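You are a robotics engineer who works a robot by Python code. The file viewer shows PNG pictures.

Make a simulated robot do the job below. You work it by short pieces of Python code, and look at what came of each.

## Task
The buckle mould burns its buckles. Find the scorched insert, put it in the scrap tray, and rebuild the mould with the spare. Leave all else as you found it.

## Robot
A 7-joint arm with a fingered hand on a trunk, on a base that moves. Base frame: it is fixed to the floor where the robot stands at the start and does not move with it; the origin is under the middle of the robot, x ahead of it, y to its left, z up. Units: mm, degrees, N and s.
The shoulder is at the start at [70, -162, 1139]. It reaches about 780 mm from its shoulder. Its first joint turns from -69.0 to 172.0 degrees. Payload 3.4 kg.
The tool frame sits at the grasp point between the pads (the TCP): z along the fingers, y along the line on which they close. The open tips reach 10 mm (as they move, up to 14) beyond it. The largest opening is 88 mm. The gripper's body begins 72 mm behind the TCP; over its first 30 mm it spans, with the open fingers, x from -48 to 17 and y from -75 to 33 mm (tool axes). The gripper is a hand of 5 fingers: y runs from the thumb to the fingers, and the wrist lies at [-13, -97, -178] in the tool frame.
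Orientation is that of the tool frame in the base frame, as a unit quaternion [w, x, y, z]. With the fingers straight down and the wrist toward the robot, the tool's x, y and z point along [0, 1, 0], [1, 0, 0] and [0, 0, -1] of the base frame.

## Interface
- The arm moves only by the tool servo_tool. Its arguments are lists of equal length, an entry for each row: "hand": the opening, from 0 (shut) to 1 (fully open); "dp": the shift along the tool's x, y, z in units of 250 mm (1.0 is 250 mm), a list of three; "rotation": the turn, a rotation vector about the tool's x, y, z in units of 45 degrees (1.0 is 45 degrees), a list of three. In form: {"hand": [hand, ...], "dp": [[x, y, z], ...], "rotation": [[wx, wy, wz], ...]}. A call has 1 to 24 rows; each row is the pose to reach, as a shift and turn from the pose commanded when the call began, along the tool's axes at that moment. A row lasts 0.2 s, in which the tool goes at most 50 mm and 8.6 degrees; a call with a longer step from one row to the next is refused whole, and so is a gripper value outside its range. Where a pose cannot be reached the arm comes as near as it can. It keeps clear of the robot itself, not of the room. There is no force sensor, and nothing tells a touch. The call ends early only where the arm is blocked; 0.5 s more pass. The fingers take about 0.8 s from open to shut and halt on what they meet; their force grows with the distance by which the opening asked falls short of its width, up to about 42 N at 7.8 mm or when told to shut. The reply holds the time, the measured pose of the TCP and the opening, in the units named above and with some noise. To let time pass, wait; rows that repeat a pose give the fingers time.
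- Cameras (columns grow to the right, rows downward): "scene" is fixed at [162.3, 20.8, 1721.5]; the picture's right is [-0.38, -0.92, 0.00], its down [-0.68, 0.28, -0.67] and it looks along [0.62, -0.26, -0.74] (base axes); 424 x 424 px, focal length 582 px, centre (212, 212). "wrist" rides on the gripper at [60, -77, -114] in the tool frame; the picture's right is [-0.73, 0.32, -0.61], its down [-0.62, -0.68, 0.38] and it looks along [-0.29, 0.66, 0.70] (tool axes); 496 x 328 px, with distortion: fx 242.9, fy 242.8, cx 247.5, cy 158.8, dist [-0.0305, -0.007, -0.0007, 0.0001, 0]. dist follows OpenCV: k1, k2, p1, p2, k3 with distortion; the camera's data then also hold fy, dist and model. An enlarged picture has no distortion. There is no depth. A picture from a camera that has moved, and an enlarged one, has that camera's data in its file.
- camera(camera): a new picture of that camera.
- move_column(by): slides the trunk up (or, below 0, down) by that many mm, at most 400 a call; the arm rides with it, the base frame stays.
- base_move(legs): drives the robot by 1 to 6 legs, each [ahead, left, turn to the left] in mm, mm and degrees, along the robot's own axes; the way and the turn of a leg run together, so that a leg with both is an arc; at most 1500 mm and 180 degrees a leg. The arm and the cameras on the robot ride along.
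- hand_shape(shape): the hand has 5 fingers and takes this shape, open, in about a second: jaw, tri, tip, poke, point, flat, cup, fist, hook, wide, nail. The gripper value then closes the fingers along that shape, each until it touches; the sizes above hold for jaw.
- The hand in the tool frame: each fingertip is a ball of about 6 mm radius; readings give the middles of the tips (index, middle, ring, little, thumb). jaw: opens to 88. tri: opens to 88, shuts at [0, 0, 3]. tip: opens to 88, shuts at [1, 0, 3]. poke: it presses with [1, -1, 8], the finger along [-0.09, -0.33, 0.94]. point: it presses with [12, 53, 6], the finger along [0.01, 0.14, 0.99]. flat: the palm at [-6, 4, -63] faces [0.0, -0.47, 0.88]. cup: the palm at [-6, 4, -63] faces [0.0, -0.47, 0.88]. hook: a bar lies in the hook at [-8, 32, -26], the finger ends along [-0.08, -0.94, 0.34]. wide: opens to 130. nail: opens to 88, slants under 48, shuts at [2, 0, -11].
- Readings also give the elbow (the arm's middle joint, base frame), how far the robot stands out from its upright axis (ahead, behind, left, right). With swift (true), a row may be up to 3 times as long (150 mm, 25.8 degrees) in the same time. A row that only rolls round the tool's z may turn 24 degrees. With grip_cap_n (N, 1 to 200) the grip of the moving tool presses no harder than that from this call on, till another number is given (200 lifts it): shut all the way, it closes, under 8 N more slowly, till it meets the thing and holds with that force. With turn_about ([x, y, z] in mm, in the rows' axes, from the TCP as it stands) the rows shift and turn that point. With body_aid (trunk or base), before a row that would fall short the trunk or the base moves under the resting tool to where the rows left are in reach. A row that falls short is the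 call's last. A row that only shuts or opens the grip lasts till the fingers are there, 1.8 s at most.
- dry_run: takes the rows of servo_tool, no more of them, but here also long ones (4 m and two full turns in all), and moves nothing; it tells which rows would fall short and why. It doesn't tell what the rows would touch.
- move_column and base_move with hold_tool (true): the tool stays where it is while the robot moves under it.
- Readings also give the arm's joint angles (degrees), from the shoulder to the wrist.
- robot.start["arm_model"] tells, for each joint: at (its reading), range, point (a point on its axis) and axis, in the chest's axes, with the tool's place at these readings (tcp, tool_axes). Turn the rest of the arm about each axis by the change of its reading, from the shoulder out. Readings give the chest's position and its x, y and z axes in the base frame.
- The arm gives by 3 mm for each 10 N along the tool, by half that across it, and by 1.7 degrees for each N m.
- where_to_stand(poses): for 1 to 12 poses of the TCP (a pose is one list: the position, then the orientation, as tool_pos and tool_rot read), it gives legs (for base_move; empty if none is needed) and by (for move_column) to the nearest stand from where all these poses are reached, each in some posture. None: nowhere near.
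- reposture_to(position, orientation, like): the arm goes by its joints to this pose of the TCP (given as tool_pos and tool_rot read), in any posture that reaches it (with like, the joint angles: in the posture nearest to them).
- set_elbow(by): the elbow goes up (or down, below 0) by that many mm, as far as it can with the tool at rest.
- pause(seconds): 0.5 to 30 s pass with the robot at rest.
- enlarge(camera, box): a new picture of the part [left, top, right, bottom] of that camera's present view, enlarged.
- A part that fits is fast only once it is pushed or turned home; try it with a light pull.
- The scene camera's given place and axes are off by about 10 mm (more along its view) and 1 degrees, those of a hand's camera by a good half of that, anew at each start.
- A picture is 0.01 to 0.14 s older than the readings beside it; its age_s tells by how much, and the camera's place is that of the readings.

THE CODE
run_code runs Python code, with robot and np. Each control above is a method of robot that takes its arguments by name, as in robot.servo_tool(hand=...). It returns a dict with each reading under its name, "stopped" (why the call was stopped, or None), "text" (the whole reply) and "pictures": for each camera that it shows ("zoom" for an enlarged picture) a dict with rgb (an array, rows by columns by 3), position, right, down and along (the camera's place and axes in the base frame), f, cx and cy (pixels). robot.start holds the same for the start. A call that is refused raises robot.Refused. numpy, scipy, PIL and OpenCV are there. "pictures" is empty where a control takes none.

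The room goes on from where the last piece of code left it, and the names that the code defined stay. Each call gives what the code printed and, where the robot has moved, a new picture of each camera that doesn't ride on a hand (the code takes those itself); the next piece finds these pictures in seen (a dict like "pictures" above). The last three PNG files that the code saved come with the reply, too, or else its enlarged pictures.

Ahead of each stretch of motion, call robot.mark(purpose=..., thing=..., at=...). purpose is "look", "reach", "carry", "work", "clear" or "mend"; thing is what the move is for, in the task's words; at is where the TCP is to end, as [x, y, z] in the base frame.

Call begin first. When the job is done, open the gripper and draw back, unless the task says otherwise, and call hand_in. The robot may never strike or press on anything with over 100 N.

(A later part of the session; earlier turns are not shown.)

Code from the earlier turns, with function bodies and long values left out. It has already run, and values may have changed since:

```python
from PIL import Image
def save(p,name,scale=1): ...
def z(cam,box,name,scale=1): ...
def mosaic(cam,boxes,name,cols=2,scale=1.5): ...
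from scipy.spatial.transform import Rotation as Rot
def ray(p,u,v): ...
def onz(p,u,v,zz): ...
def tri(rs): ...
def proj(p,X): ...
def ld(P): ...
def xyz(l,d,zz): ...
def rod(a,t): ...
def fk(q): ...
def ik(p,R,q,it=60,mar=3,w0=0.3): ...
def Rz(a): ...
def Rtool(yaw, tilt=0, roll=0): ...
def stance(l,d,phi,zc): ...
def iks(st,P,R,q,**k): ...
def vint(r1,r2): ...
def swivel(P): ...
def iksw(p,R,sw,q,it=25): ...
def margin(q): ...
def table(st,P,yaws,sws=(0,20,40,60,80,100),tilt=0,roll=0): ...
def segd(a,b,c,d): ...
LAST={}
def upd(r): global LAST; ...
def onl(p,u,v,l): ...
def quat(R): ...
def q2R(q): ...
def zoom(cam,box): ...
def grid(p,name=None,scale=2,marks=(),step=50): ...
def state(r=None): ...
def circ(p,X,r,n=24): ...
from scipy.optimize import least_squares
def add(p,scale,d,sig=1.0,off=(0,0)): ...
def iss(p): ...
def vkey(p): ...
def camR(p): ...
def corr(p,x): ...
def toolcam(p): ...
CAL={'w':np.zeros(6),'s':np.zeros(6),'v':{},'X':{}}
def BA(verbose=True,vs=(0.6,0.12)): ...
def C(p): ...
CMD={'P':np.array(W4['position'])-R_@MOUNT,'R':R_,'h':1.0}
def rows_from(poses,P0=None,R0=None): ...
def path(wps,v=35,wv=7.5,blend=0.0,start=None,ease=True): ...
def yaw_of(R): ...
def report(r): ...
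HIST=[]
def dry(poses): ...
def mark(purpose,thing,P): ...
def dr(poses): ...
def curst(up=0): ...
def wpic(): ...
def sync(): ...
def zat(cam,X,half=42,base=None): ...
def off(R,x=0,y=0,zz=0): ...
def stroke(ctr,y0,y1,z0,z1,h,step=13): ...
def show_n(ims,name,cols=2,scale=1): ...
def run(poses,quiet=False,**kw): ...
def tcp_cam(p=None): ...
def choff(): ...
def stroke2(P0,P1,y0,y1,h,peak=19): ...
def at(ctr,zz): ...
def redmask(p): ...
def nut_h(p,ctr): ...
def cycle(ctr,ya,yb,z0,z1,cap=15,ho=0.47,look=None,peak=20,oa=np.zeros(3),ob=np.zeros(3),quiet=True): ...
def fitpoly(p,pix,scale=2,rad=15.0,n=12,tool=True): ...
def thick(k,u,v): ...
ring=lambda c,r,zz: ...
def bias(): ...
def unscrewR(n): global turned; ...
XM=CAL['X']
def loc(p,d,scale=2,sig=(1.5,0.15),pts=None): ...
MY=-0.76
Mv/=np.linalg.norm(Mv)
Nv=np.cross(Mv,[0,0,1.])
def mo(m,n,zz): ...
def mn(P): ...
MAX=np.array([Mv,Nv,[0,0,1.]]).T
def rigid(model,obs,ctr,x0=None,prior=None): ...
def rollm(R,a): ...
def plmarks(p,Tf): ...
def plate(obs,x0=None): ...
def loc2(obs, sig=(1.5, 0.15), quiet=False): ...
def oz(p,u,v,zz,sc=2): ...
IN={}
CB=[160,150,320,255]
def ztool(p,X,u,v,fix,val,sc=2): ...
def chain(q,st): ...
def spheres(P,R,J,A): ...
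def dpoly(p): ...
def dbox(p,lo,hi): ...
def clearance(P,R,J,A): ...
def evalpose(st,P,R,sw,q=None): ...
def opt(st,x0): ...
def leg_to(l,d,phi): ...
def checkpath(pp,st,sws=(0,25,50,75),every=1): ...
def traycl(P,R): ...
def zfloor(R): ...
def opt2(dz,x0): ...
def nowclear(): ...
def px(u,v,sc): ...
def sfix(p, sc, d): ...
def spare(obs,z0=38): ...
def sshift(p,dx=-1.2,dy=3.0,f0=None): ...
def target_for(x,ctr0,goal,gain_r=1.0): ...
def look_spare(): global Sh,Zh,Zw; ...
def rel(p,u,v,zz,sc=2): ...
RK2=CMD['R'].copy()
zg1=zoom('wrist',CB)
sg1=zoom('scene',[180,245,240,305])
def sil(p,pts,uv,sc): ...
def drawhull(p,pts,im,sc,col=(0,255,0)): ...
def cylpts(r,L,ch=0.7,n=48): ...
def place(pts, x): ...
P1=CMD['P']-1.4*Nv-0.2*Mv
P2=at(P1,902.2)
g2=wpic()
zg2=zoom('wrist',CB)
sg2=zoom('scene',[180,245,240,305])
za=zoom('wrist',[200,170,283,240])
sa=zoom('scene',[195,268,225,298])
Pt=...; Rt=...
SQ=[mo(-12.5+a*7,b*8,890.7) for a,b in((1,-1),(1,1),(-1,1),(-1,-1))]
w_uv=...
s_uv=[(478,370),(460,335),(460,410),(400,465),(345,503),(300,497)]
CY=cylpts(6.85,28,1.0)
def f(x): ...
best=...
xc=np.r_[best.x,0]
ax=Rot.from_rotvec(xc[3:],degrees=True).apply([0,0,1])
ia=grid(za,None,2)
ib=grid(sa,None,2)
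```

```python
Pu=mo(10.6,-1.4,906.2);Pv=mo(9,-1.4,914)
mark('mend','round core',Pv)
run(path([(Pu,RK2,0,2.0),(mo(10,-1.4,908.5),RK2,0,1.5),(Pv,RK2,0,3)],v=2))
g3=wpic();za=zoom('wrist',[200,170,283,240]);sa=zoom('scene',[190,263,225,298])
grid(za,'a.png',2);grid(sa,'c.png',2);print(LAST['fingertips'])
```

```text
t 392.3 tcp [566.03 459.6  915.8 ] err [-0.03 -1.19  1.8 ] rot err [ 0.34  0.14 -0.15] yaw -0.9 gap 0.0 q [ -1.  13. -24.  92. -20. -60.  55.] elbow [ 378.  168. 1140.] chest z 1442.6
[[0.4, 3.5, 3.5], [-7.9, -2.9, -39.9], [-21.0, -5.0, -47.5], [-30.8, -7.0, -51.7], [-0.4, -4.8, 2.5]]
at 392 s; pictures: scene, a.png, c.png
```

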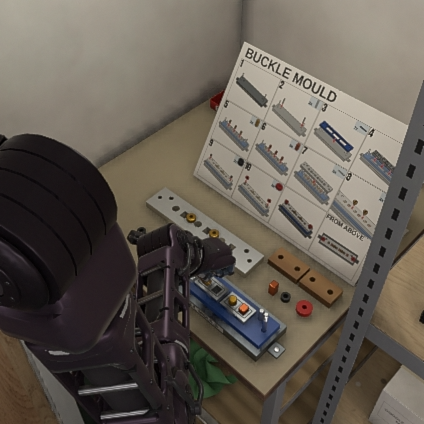

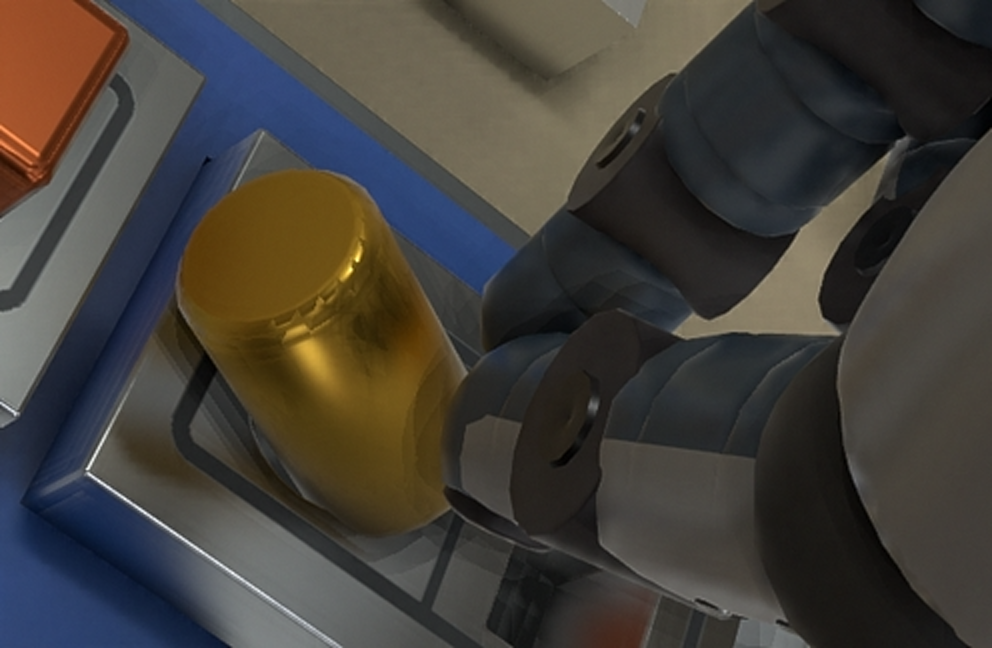

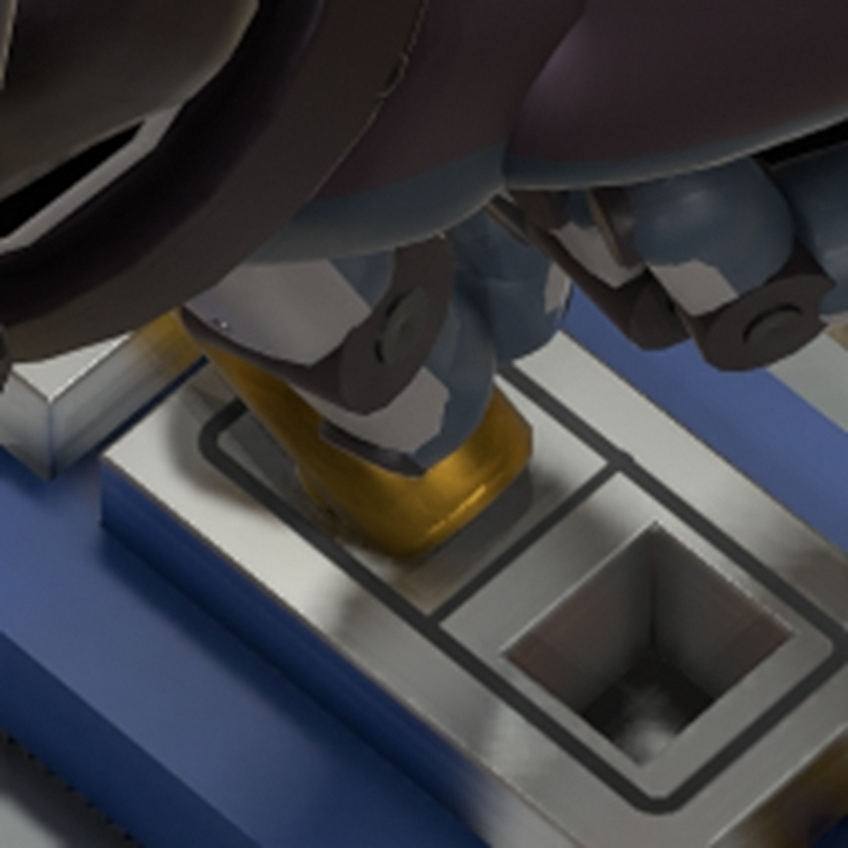

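```python
grid(g3,'b.png',2)
Pt,Rt=loc2([(za,2,[(IN['2FL'],87,470),(IN['2BL'],261,128),(IN['1FR'],18,415),(IN['1BR'],206,76)])])
sfix(sa,2,[(IN['2FL'],103,456),(SQ[0],500,653),(SQ[1],656,520),(SQ[2],796,634),(SQ[3],645,766)])
w_uv=[(305,169),(345,176),(375,203),(410,265),(440,320),(467,372),(255,180),(210,212),(182,255),(178,295),(215,365),(265,440),(320,510),(360,533),(385,537),(420,527),(445,512)]
s_uv=[(533,440),(530,425),(500,385),(528,465),(480,510),(430,548),(405,556),(250,410),(210,355)]
CY=cylpts(6.95,28,1.0)
def f(x):
    pts=place(CY,np.r_[x,0]);return np.r_[sil(C(za),pts,w_uv,2),sil(C(sa),pts,s_uv,2)]
s=least_squares(f,[8,0,890,5,50]);print(s.x,s.cost,s.fun.round(1))
xc=np.r_[s.x,0];ax=Rot.from_rotvec(xc[3:],degrees=True).apply([0,0,1]);print('axis',ax,'top',xc[:3]+28*ax,'com',xc[:3]+14*ax)
ia=grid(za,None,2);ib=grid(sa,None,2)
for p,im in((za,ia),(sa,ib)):
    drawhull(C(p),place(CY,xc),im,2);drawhull(C(p),place(cylpts(8,0.01,0),[12.4,0,890.7,0,0,0]),im,2,(255,0,255))
Image.fromarray(ia).save('a.png');Image.fromarray(ib).save('c.png')
```

```text
loc: shift [-0.19  0.63  0.1 ] rot [-0.03  0.04 -0.03] res 2.8 tcp(mn) [  7.64  -1.63 914.92] bias(mn) [-1.36 -0.23  0.92] rot err [ 0.32 -0.08 -0.31]
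scene fix [-7.06  3.7 ] res 1.97
[  5.69  -0.21 890.18   5.9   55.84] 74.41554413109515 [-0.3  1.3  3.5  3.2  2.4  1.1 -0.2 -0.2  0.7  1.6  4.6  5.8  3.6  1.2
  1.6  0.2 -0.4  1.6  2.4  4.2  2.  -0.6 -1.1 -2.   2.7 -0.3]
axis [ 0.83 -0.09  0.56] top [ 28.82  -2.65 905.77] com [ 17.25  -1.43 897.98]
at 392 s; pictures: b.png, a.png, c.png
```

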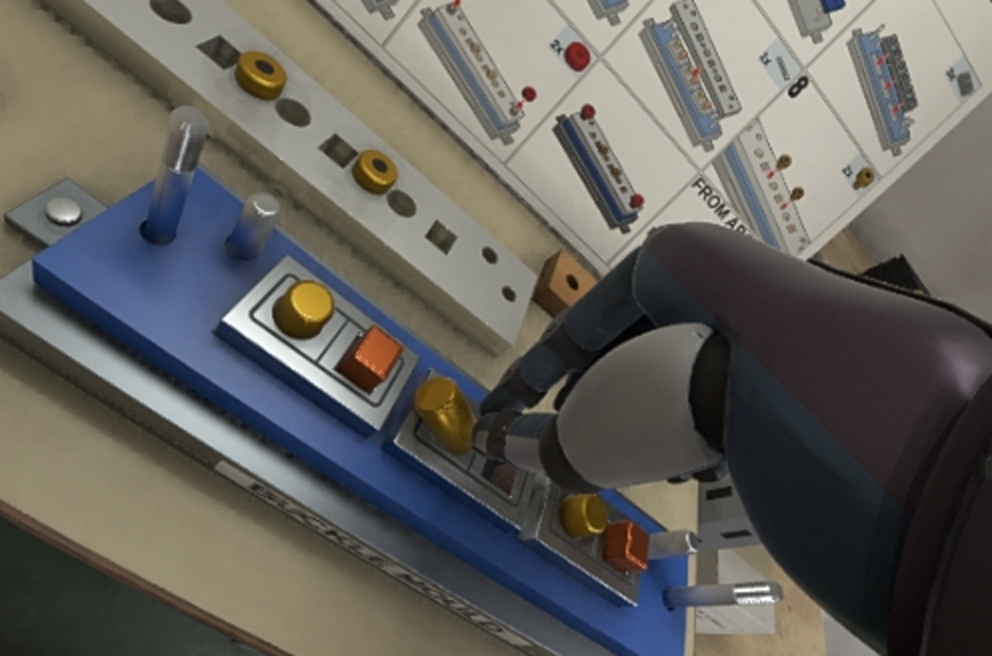

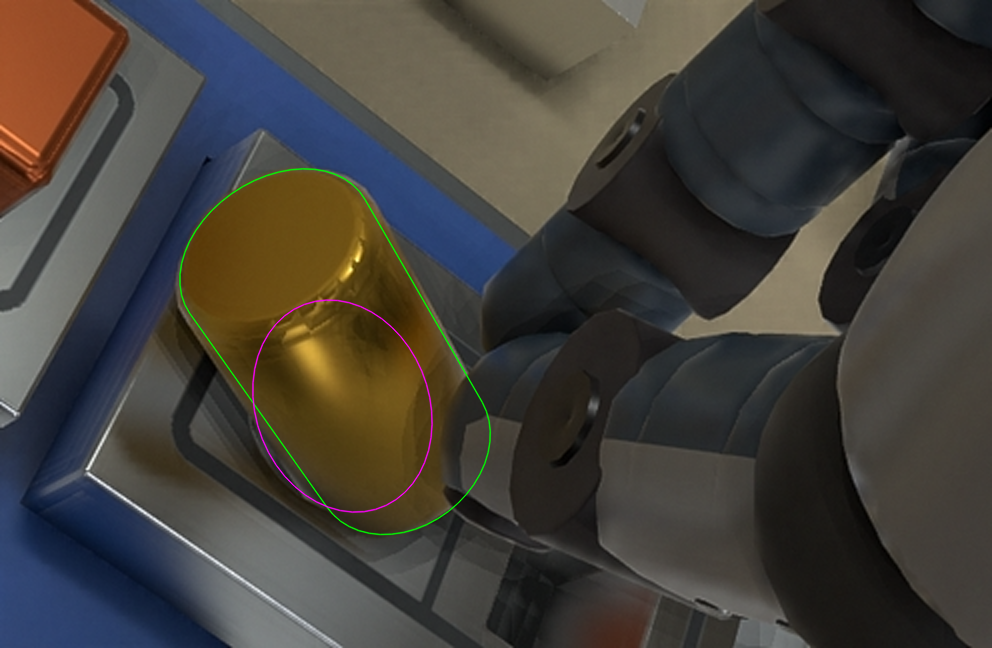

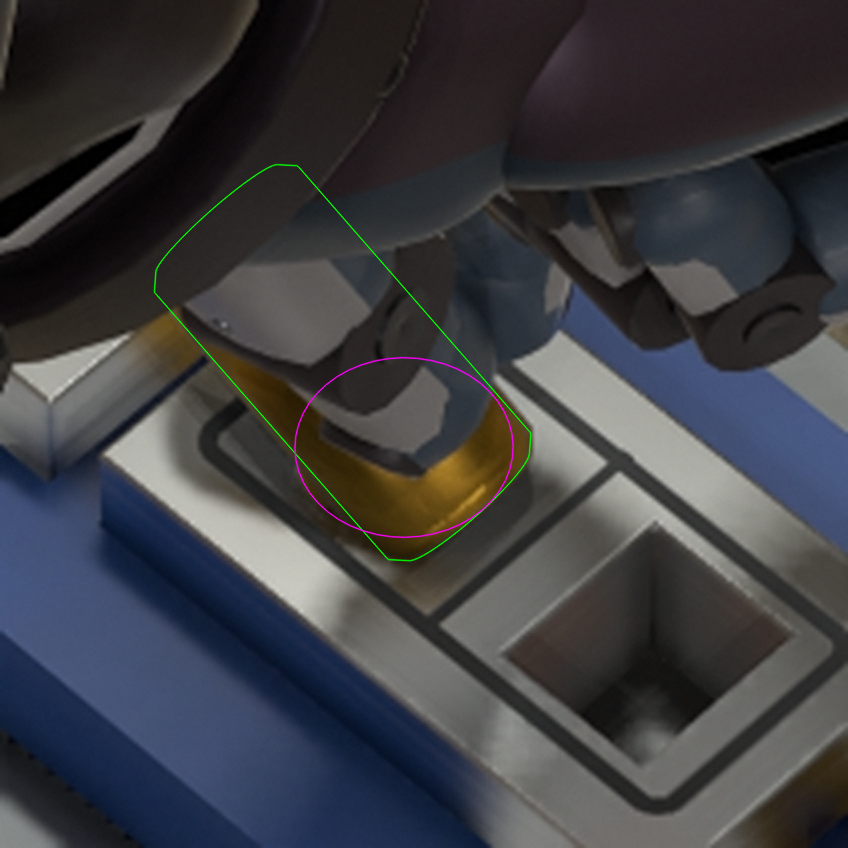

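```python
w1=[(540,284),(580,305),(603,340),(608,365),(600,392),(500,298),(440,331),(390,358),(368,385),(364,412),(375,448),(400,474),(425,483)]
s1=[(443,360),(441,420),(441,470),(385,515),(350,507),(420,503),(330,485),(385,304),(355,312),(330,340),(425,320)]
w3=w_uv;s3=s_uv;za3=za;sa3=sa
def f(x):
    cy=cylpts(x[10],x[11],x[12])
    a=place(cy,np.r_[x[:5],0]);b=place(cy,np.r_[x[5:10],0])
    return np.r_[sil(C(zg1),a,w1,2),sil(C(sg1),a,s1,2),sil(C(za3),b,w3,2)*0.6,sil(C(sa3),b,s3,2)*0.6,(x[12]-1)*3]
s=least_squares(f,[12.4,1,898,0,0,8,0,891,5,52,7,27,1]);print(s.x,s.cost,s.fun.round(1))
xc=np.r_[s.x[5:10],0];ax=Rot.from_rotvec(xc[3:],degrees=True).apply([0,0,1]);L=s.x[11];print('axis',ax,'top',xc[:3]+L*ax,'com',xc[:3]+L/2*ax)
CY=cylpts(*s.x[10:13])
ia=grid(za,None,2);ib=grid(sa,None,2)
for p,im in((za,ia),(sa,ib)):
    drawhull(C(p),place(CY,xc),im,2)
Image.fromarray(ia).save('a.png');Image.fromarray(ib).save('c.png')
```

```text
[ 12.88   0.77 898.84  -1.37  -0.32   5.77  -0.25 889.91   2.93  57.87
   7.39  26.47   1.17] 17.488307406097537 [ 0.9  0.8  1.4  1.3 -1.6  0.9  0.2 -0.1 -0.1  0.1  0.1 -0.   0.6 -1.4
 -1.1 -0.  -0.1 -0.  -0.6 -1.1 -1.  -1.5 -1.4 -2.4 -0.  -0.   0.6  0.6
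  0.3 -0.3  0.3  0.3  0.2 -0.1  1.   1.3 -0.4 -0.5  0.5  0.4  0.3  0.
  0.1  0.8  0.9  0.5  0.2 -1.6  1.  -0.3  0.5]
axis [ 0.85 -0.04  0.53] top [ 28.18  -1.39 903.96] com [ 16.97  -0.82 896.94]
at 392 s; pictures: a.png, c.png
```

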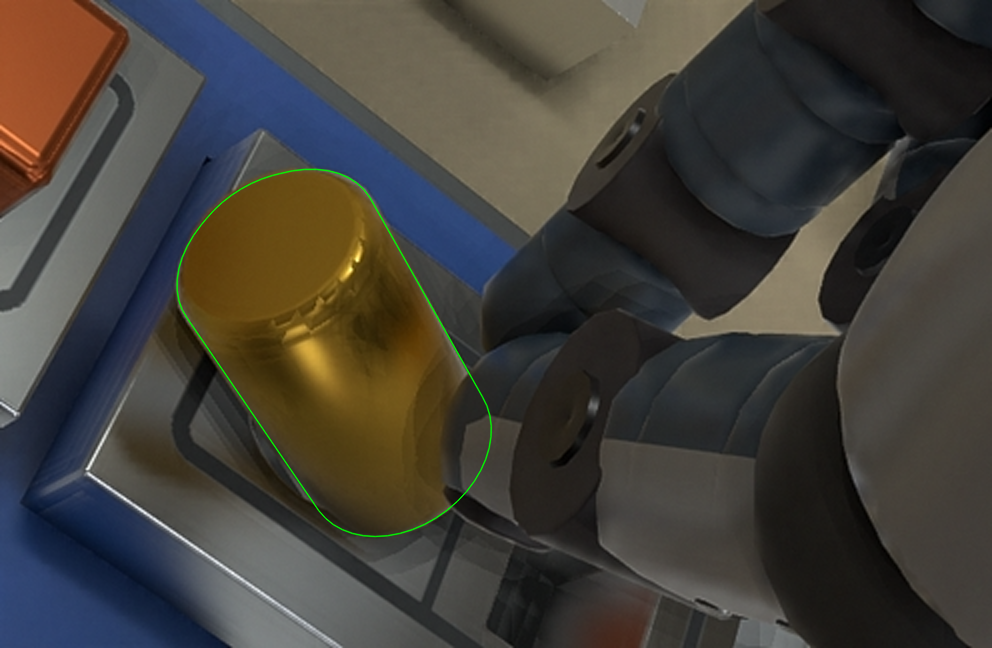

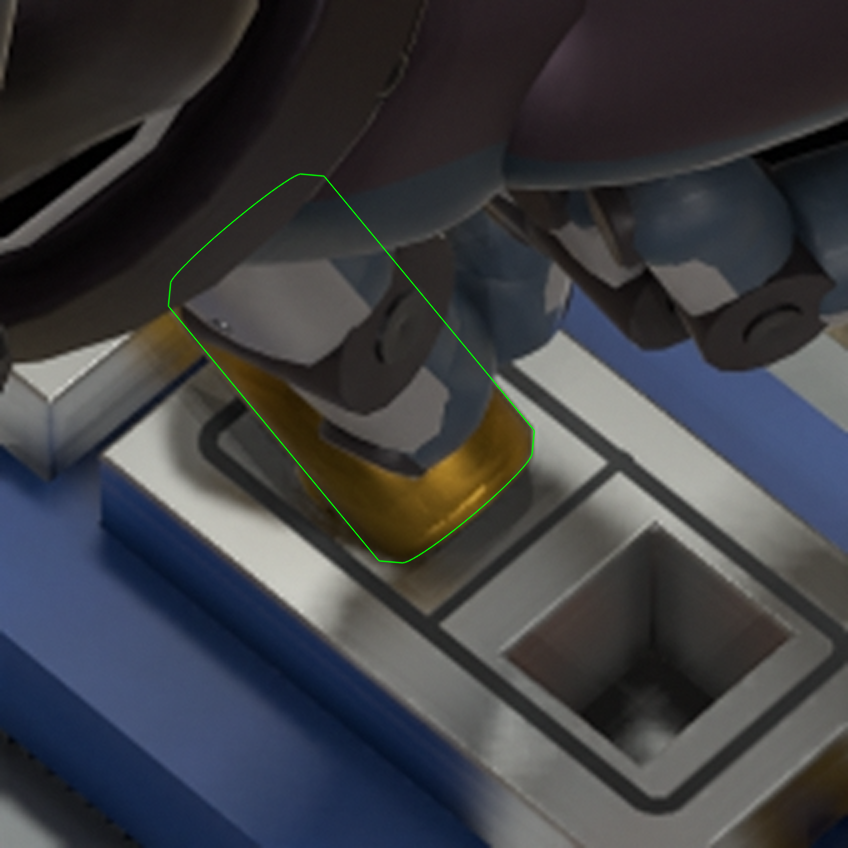

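```python
axw=MAX@ax;CORE0=mo(*xc[:3])
FM=np.array([0.75,1.1,1.6])   # middle of the pinch in the tool frame
def leanm(R,a): return Rot.from_rotvec(np.cross([0,0,1.],Mv)*np.radians(a)).as_matrix()@R  # a>0: wrist toward +m
for th in (30,40,48):
    RG=leanm(Rtool(MY,0),th);G=CORE0+19.5*axw-RG@FM
    print(th,MAX.T@(-RG[:,2]),mn(G))
    pp=path([(CMD['P']+[0,0,3],RK2,0.33),(G-RG[:,2]*10,RG,0.33),(G,RG,0.33),(G+[0,0,20],RG,0),(mo(12.4,0,925),leanm(RG,-58),0)],v=30,wv=8.4,ease=False)
    print(len(pp),dr(pp));checkpath(pp,curst(),sws=(25,50),every=2)
print(nowclear(),[j['range'] for j in robot.start['arm_model']['joints']] if 'joints' in robot.start['arm_model'] else robot.start['arm_model'].keys())
```

```text
30 [ 0.5  -0.    0.87] [ 22.43  -2.19 902.02]
14 every row is in reach
 sw 25 (np.float64(-12.7), ('hand', 'mould'), 4) joint margin -6
 sw 50 (np.float64(-12.7), ('hand', 'mould'), 4) joint margin -11
40 [ 0.64 -0.    0.77] [ 22.73  -2.19 901.97]
15 every row is in reach
 sw 25 (np.float64(-17.5), ('hand', 'mould'), 6) joint margin -8
 sw 50 (np.float64(-17.5), ('hand', 'mould'), 6) joint margin -13
48 [ 0.74 -0.    0.67] [ 22.96  -2.19 901.89]
16 would fall short: row 8, 9 (row 8: joint 3, 6 at its end (1 is at the shoulder); short by 7.0 mm and 2.0 degrees; another posture of the arm reaches the last pose; with b
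 sw 25 (np.float64(-18.3), ('hand', 'mould'), 6) joint margin -12
 sw 50 (np.float64(-18.3), ('hand', 'mould'), 6) joint margin -17
(np.float64(-4.742044132272667), 'hand', 'mould') dict_keys(['at', 'range', 'point', 'axis', 'slides', 'tcp', 'tool_axes'])
at 392 s; pictures: scene
```

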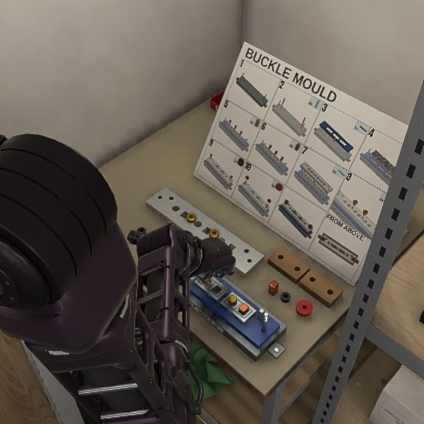

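```python
RG=leanm(Rtool(MY,0),36);G=CORE0+19.5*axw-RG@FM+0.8*Mv+0.3*Nv-[0,0,0.6]
mark('mend','round core',G)
run(path([(CMD['P']+[0,0,3]+2*Mv,leanm(RK2,6),0.33),(G+[0,0,12],RG,0.33),(G,RG,0.33,5)],v=20,wv=7,blend=0.4))
g4=wpic();za=zoom('wrist',[200,170,283,240]);sa=zoom('scene',[190,263,225,298])
grid(za,'a.png',2);grid(sa,'c.png',2);grid(g4,'b.png',2);print(LAST['fingertips'])
```

```text
t 394.8 tcp [580.64 459.06 902.9 ] err [ 0.17 -1.43  1.5 ] rot err [ 0.17 -0.06 -0.15] yaw -0.9 gap 29.3 q [ 14.  -3. -32.  62. -46. -81.  52.] elbow [ 486.  209. 1152.] chest z 1444.9
[[-0.5, 20.2, 3.8], [-7.9, -2.9, -39.9], [-21.3, -5.5, -47.2], [-29.8, -7.8, -52.3], [-0.6, -21.4, 2.3]]
at 395 s; pictures: scene, a.png, c.png, b.png
```

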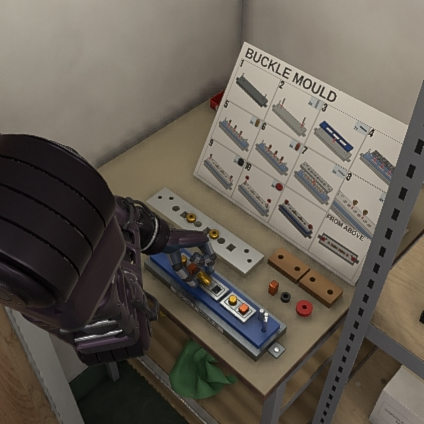

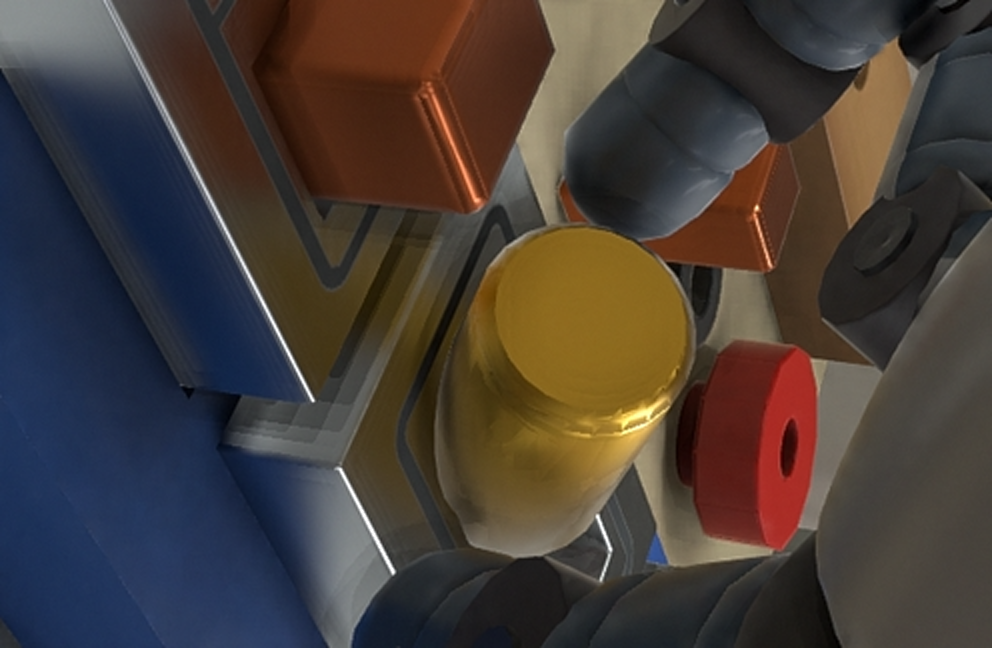

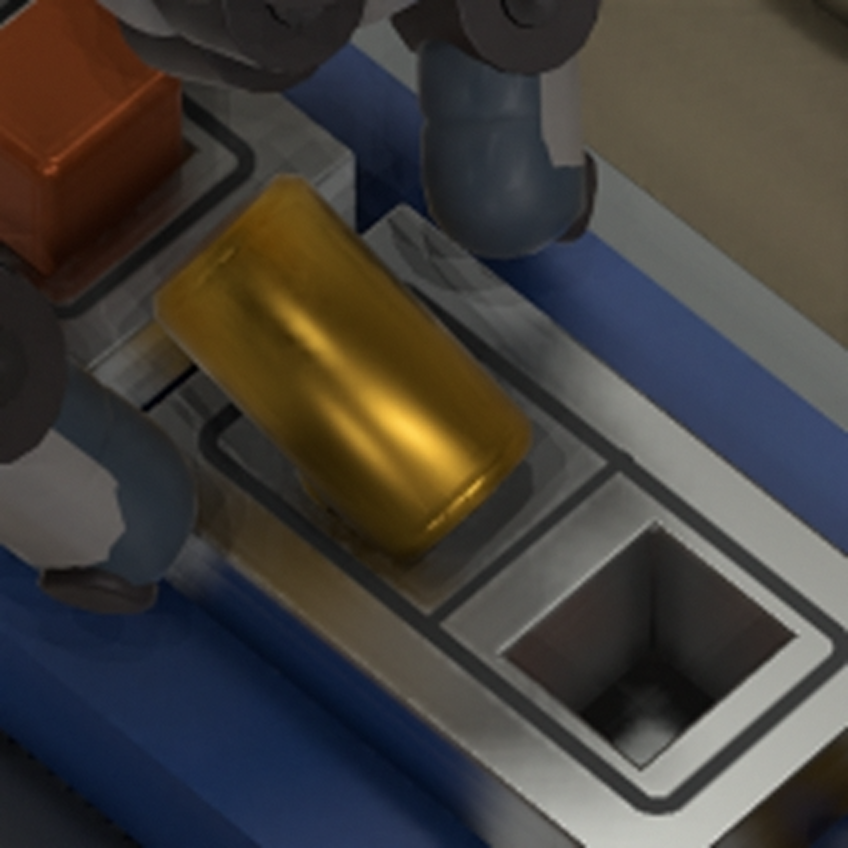

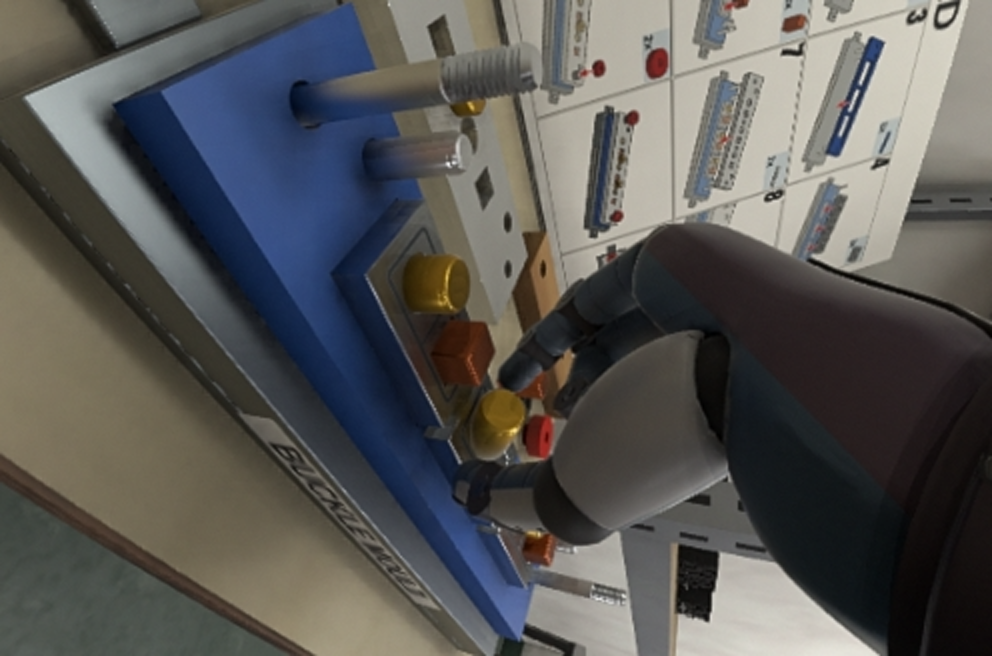

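```python
Pt,Rt=loc2([(za,2,[(IN['2FL'],338,468),(IN['1FR'],313,401)]),(g4,2,[(IN['1FL'],365,273),(IN['1BL'],425,201),(XM['baFL'],24,96),(XM['blFL'],161,89),(XM['dowL'],465,154),(XM['studR'],625,598)])])
sfix(sa,2,[(SQ[0],500,653),(SQ[1],656,520),(SQ[2],796,634),(SQ[3],643,768),(IN['2BL'],402,203),(IN['1BR'],354,152)])
w4=[(570,225),(620,232),(665,262),(692,315),(692,360),(672,405),(630,465),(590,522),(560,548),(525,557),(480,545),(455,510),(437,460),(437,410),(455,345),(480,280),(510,243)]
s4=[(275,177),(300,178),(350,235),(450,335),(525,420),(533,440),(528,465),(480,510),(430,548),(405,556),(250,420),(200,365),(160,320),(157,295),(190,255),(240,205)]
def f(x):
    b=place(cylpts(*x[5:8]),np.r_[x[:5],0])
    return np.r_[sil(C(za3),b,w3,2),sil(C(sa),b,s4,2),sil(C(za),b,w4,2),(x[7]-1)*3]
s=least_squares(f,[6,0,890,3,57,7.3,26.5,1]);print(s.x,s.cost,s.fun.round(1))
xc=np.r_[s.x[:5],0];ax=Rot.from_rotvec(xc[3:],degrees=True).apply([0,0,1]);L=s.x[6];print('axis',ax,'top',xc[:3]+L*ax)
CY=cylpts(*s.x[5:8]);axw=MAX@ax;CORE0=mo(*xc[:3])
d=Pt+Rt@np.array([0.3,0,2.2])-CORE0;t=d@axw;print('t',t,'perp',MAX.T@(d-t*axw))
print('tips',[mn(Pt+Rt@np.array(t)).round(1) for t in LAST['fingertips']])
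```

```text
loc: shift [-0.3  -0.66  0.46] rot [ 0.19  0.08 -0.13] res 2.7 tcp(mn) [ 22.43  -2.3  902.01] bias(mn) [-0.98 -0.41  0.62] rot err [ 0.27 -0.08  0.37]
scene fix [-6.04  3.3 ] res 5.97
[  4.98  -0.45 891.19   4.78  61.76   7.36  27.58   1.95] 203.7179282363177 [ 2.6  4.2  6.3  2.9 -0.6 -4.5  2.1  0.5 -0.  -3.6 -1.8  2.8  4.   0.6
  0.7 -0.6 -1.4 -1.1 -1.1 -5.3 -2.3 -2.3  2.1  3.1  2.  -0.1  1.   3.6
  3.4  3.   3.  -2.4 -1.2 -0.9  0.1  0.4 -0.4 -0.2  1.1 -1.1 -2.7 -1.
 -0.1 -1.  -7.1 -8.3 -2.5  1.5  2.2  1.   2.9]
axis [ 0.88 -0.07  0.47] top [ 29.25  -2.33 904.16]
t 18.722976633188715 perp [-0.08 -0.58  0.07]
tips [array([ 19.9,  17.9, 899.1]), array([ 39.5,  -5.1, 938.9]), array([ 33. ,  -7.6, 952.7]), array([ 29.1,  -9.9, 961.9]), array([ 20.5, -23.7, 900.6])]
at 395 s; pictures: none, as the robot has not moved
```

```python
G=CMD['P'].copy()
mark('mend','round core',G+[0,0,14])
run([(G,RG,0.0)],grip_cap_n=10)
print(LAST['fingertips'])
za5=zoom('wrist',[200,170,283,240]);sa5=zoom('scene',[190,263,225,298])
grid(za5,'a.png',2);grid(sa5,'c.png',2)
```

```text
t 396.6 tcp [580.61 459.37 903.  ] err [ 0.14 -1.12  1.6 ] rot err [ 0.17 -0.06 -0.15] yaw -0.9 gap 13.4 q [ 14.  -3. -32.  62. -46. -81.  52.] elbow [ 486.  209. 1152.] chest z 1444.9
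[[0.0, 11.1, 3.4], [-6.7, -2.1, -45.9], [-21.2, -6.2, -51.2], [-30.1, -6.0, -55.7], [-0.4, -10.5, 2.2]]
at 397 s; pictures: scene, a.png, c.png
```

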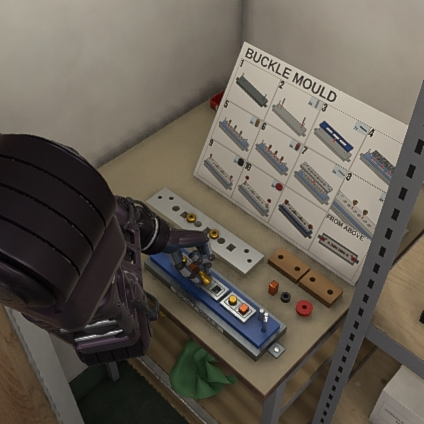

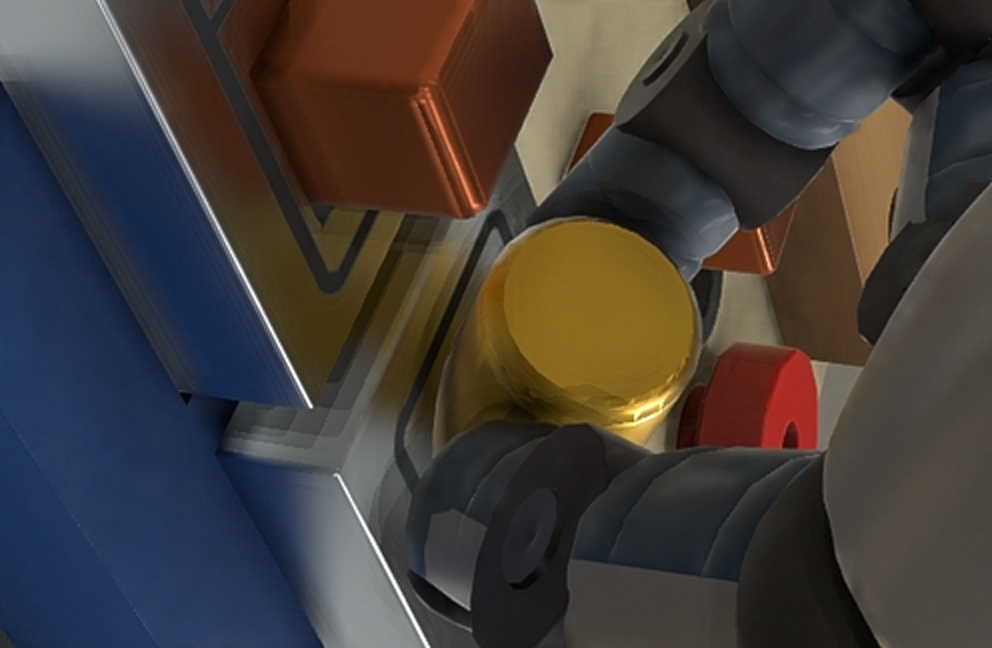

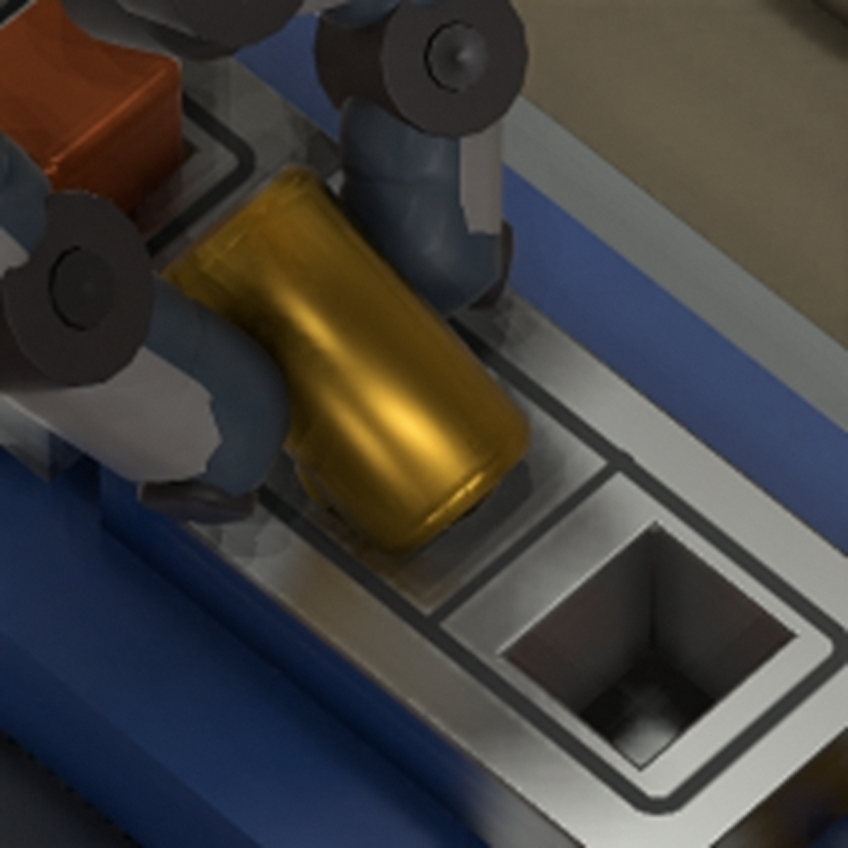

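```python
Pl=G+[0,0,15]+2*Mv
mark('mend','round core',Pl)
run(path([(G+[0,0,5]+3*Mv,RG,0,4),(Pl,RG,0,7)],blend=0.3))
print(LAST['fingertips'])
g6=wpic();za=zoom('wrist',[200,170,283,240]);sa=zoom('scene',[187,257,222,292])
grid(za,'a.png',2);grid(sa,'c.png',2);grid(g6,'b.png',2)
```

```text
t 398.1 tcp [581.8 458.9 918. ] err [-0.67 -1.61  1.6 ] rot err [ 0.17 -0.06 -0.15] yaw -0.9 gap 13.4 q [ 11.  -5. -28.  67. -50. -81.  46.] elbow [ 491.  196. 1150.] chest z 1444.4
[[0.0, 11.1, 3.4], [-7.1, -1.7, -48.7], [-21.0, -5.1, -53.8], [-29.8, -5.7, -57.6], [-0.4, -10.5, 2.2]]
at 398 s; pictures: scene, a.png, c.png, b.png
```

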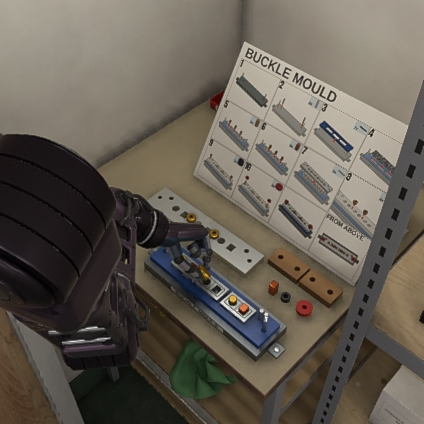

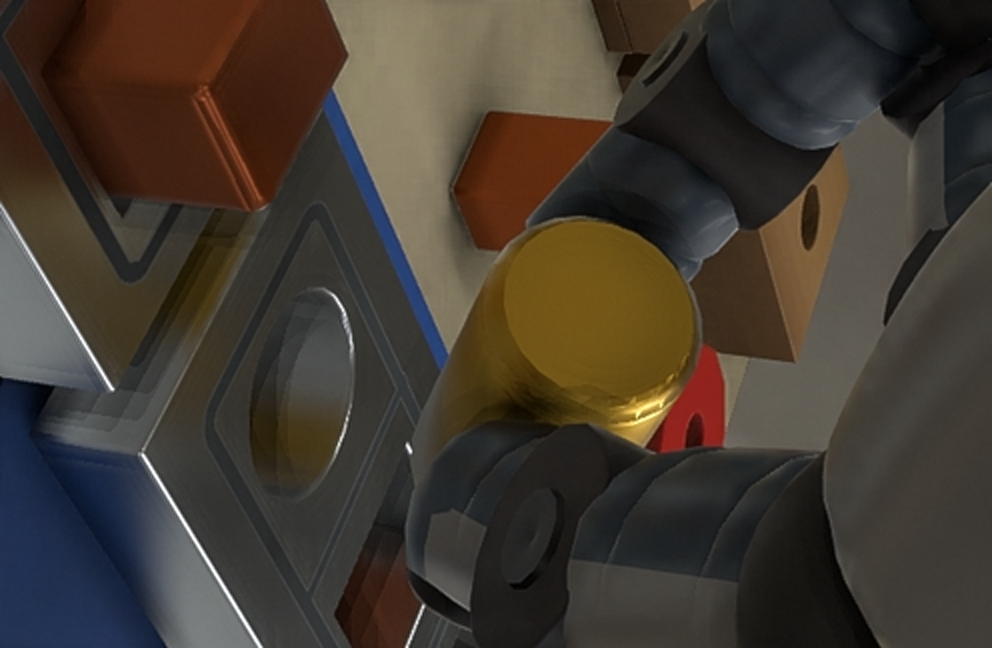

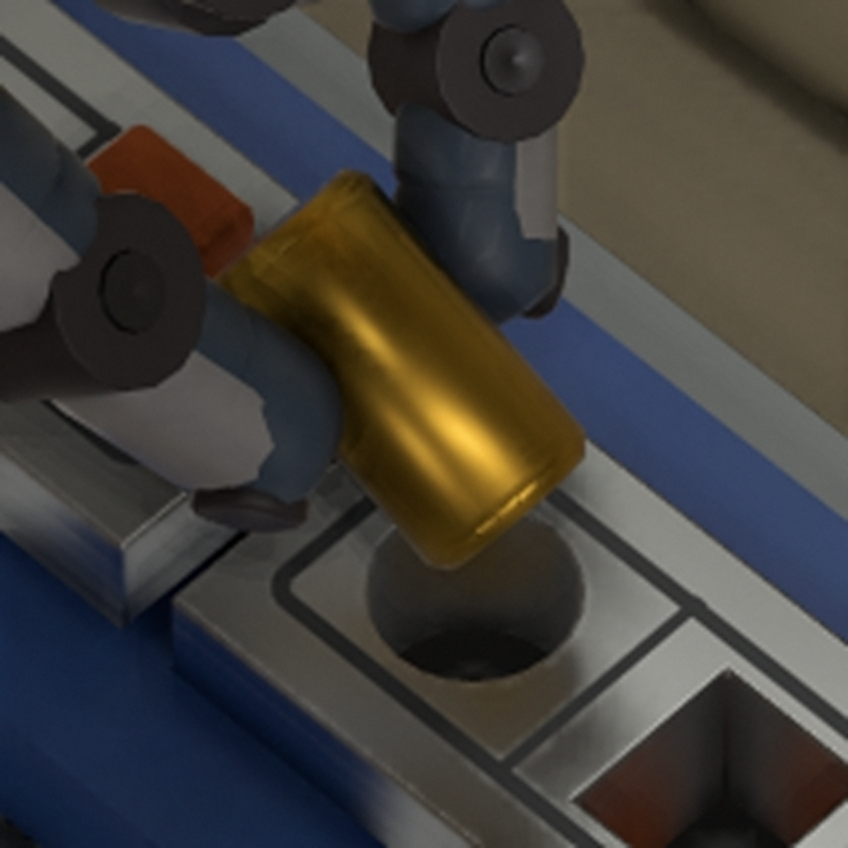

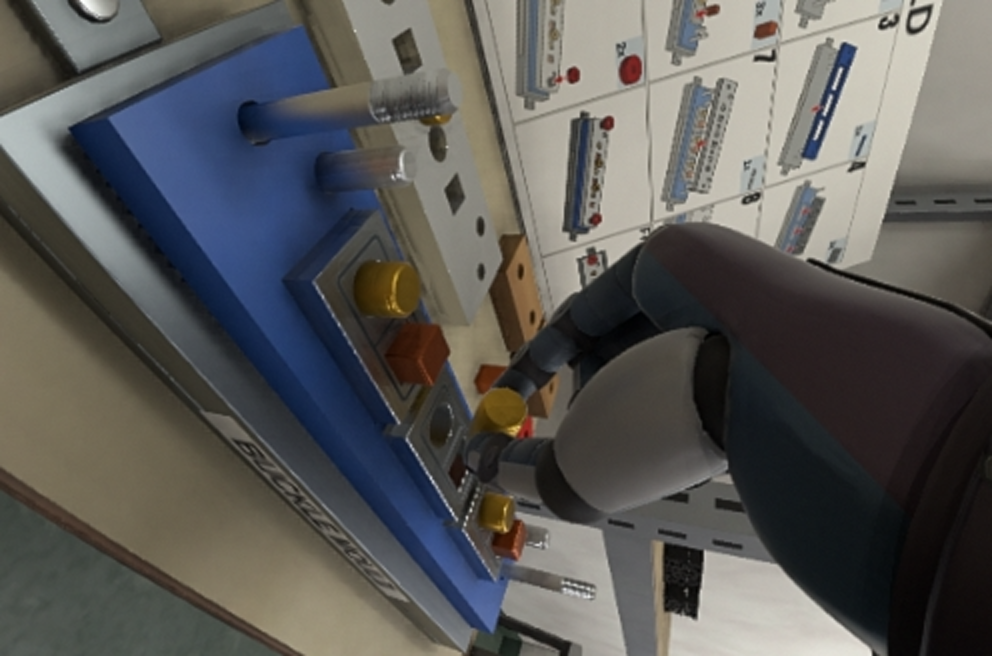

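```python
Pt,Rt=loc2([(za,2,[(IN['2FL'],143,453),(IN['1FR'],112,391)]),(g6,2,[(IN['1FL'],313,279),(IN['1BL'],380,209),(XM['blFL'],109,117),(XM['dowL'],409,164),(XM['studR'],595,591)])])
sfix(sa,2,[(IN['2FL'],175,598),(IN['1FR'],124,545),(SQ[0],573,800),(SQ[1],729,669)])
hw=[(315,288),(350,320),(355,370),(340,440),(310,488),(285,500),(258,475),(249,420),(262,350),(290,302)]
hs=[(367,595),(585,592),(475,681),(398,655),(555,655),(555,530),(385,542)]
def fh(x,p,uv): return sil(C(p),place(cylpts(x[2],0.01,0),[x[0],x[1],890.7,0,0,0]),uv,2)
for p,uv in((za,hw),(sa,hs)):
    s=least_squares(fh,[12.4,0,8],args=(p,uv));print('hole',s.x,np.abs(s.fun).max())
w6=[(580,216),(630,226),(675,260),(701,315),(698,365),(680,402),(648,445),(530,230),(500,257),(470,315),(445,365),(420,415),(412,450)]
s6=[(340,171),(365,175),(500,330),(575,420),(586,445),(582,462),(530,510),(470,562),(445,570),(425,562),(380,510),(345,465),(290,213),(225,272)]
def f(x):
    b=place(cylpts(*x[5:8]),np.r_[x[:5],0])
    return np.r_[sil(C(sa),b,s6,2),sil(C(za),b,w6,2),(x[7]-1)*3,(x[5]-7.3)*10,(x[6]-27)*2]
s=least_squares(f,[8,0,906,3,57,7.3,26.5,1]);print(s.x,s.cost,s.fun.round(1))
xc=np.r_[s.x[:5],0];ax=Rot.from_rotvec(xc[3:],degrees=True).apply([0,0,1]);L=s.x[6];print('axis',ax,'top',xc[:3]+L*ax)
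CY=cylpts(*s.x[5:8]);axw=MAX@ax;CORE0=mo(*xc[:3])
bT=Rt.T@(CORE0-Pt);aT=Rt.T@axw;print('in tool: bottom',bT,'axis',aT,'at t=19',bT+19*aT)
ia=grid(za,None,2);ib=grid(sa,None,2)
for p,im in((za,ia),(sa,ib)):
    drawhull(C(p),place(CY,xc),im,2);drawhull(C(p),place(cylpts(8,0.01,0),[12.4,0,890.7,0,0,0]),im,2,(255,0,255))
Image.fromarray(ia).save('a.png');Image.fromarray(ib).save('c.png')
```

```text
loc: shift [-1.22  0.57 -0.08] rot [ 0.02  0.08 -0.05] res 1.8 tcp(mn) [ 23.81  -1.8  917.16] bias(mn) [-1.6   0.09  0.76] rot err [ 0.07 -0.03  0.13]
scene fix [-6.32  3.9 ] res 4.26
hole [12.78 -0.09  7.97] 0.8406265694130042
hole [12.55 -0.03  8.02] 0.4182185685105537
[  7.5   -0.73 906.3    3.17  59.88   7.44  26.92   0.99] 5.053748026571412 [ 0.7 -0.5  0.4 -0.3 -0.6  0.3 -0.5  0.8 -0.1  0.4  0.6 -0.8 -0.4 -0.8
  0.4  0.8  0.4 -0.6 -0.5  1.2  0.5 -0.2  0.   0.2  0.4  0.5 -0.7 -0.
  1.4 -0.2]
axis [ 0.86 -0.05  0.5 ] top [ 30.77  -1.96 919.78]
in tool: bottom [-6.8   1.05 18.37] axis [ 0.4  -0.04 -0.91] at t=19 [0.89 0.2  1.02]
at 398 s; pictures: a.png, c.png
```

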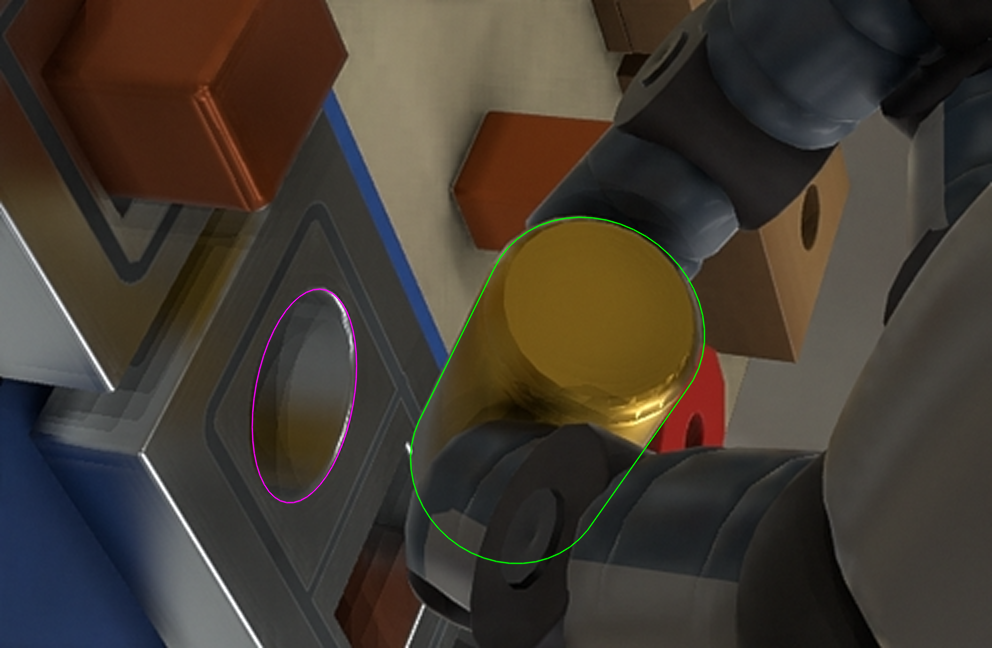

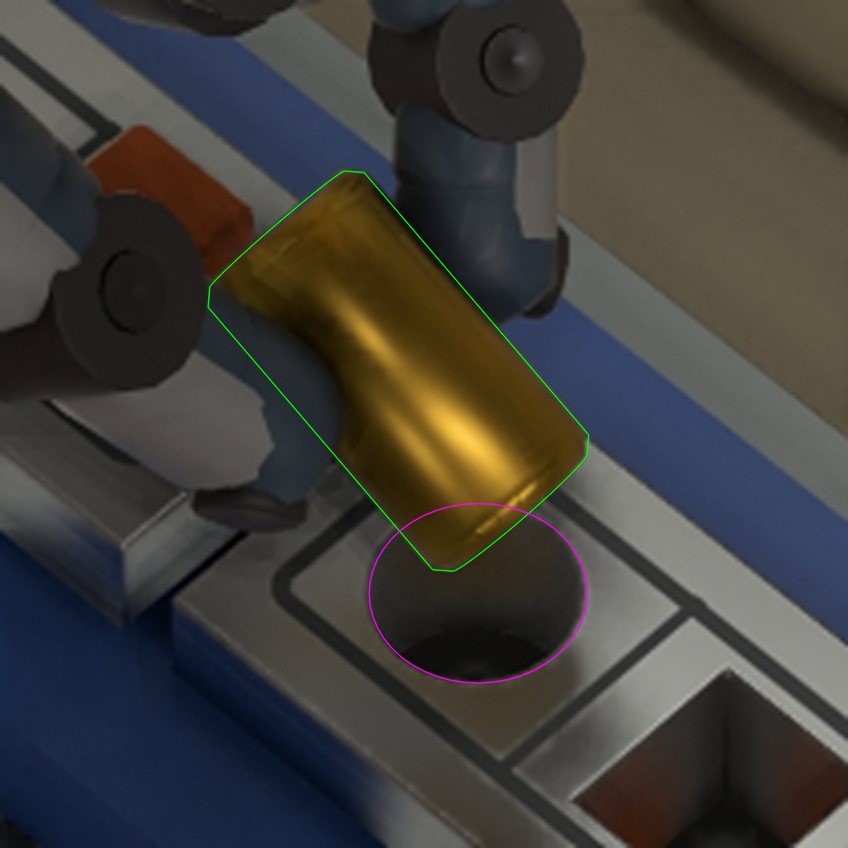

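```python
def rot_to(a,b):
    c=np.cross(a,b);return Rot.from_rotvec(c/np.linalg.norm(c)*np.arctan2(np.linalg.norm(c),a@b)).as_matrix()
Q=rot_to(axw,np.array([0,0,1.]));RU=Q@CMD['R'];RUt=Q@Rt
HOLE=mo(12.6,0,890.7)
Pn=HOLE+[0,0,3.5]-RUt@bT-MAX@np.array([-1.2,-0.2,0.7])
print(mn(Pn),MAX.T@(-RU[:,2]))
pp=path([(Pn+[0,0,7],RU,0),(Pn,RU,0,3.5)],v=20,wv=7,blend=0.3)
print(len(pp),dr(pp))
for P,R,h in pp:
    pts=(R@(rot_to(np.array([0,0,1.]),aT)@CY.T)).T+P+R@bT;print(round(pts[:,2].min(),1),end=' ')
assert 'every' in dr(pp)
mark('mend','round core',Pn)
run(pp)
g7=wpic();za=zoom('wrist',[200,170,283,240]);sa=zoom('scene',[190,261,225,296])
grid(za,'a.png',2);grid(sa,'c.png',2);grid(g7,'b.png',2)
```

```text
[ 12.57   0.06 913.08] [-0.4   0.05  0.91]
13 every row is in reach
899.3 898.6 898.1 897.7 897.5 897.5 897.9 898.5 899.3 900.1 897.4 894.5 893.5 t 400.9 tcp [568.21 459.34 914.9 ] err [-1.4  -2.95  1.82] rot err [ 0.08 -0.08  0.15] yaw 0.9 gap 13.4 q [ -5.  18. -17.  90.  10. -40.  48.] elbow [ 339.  164. 1145.] chest z 1443.9
at 401 s; pictures: scene, a.png, c.png, b.png
```

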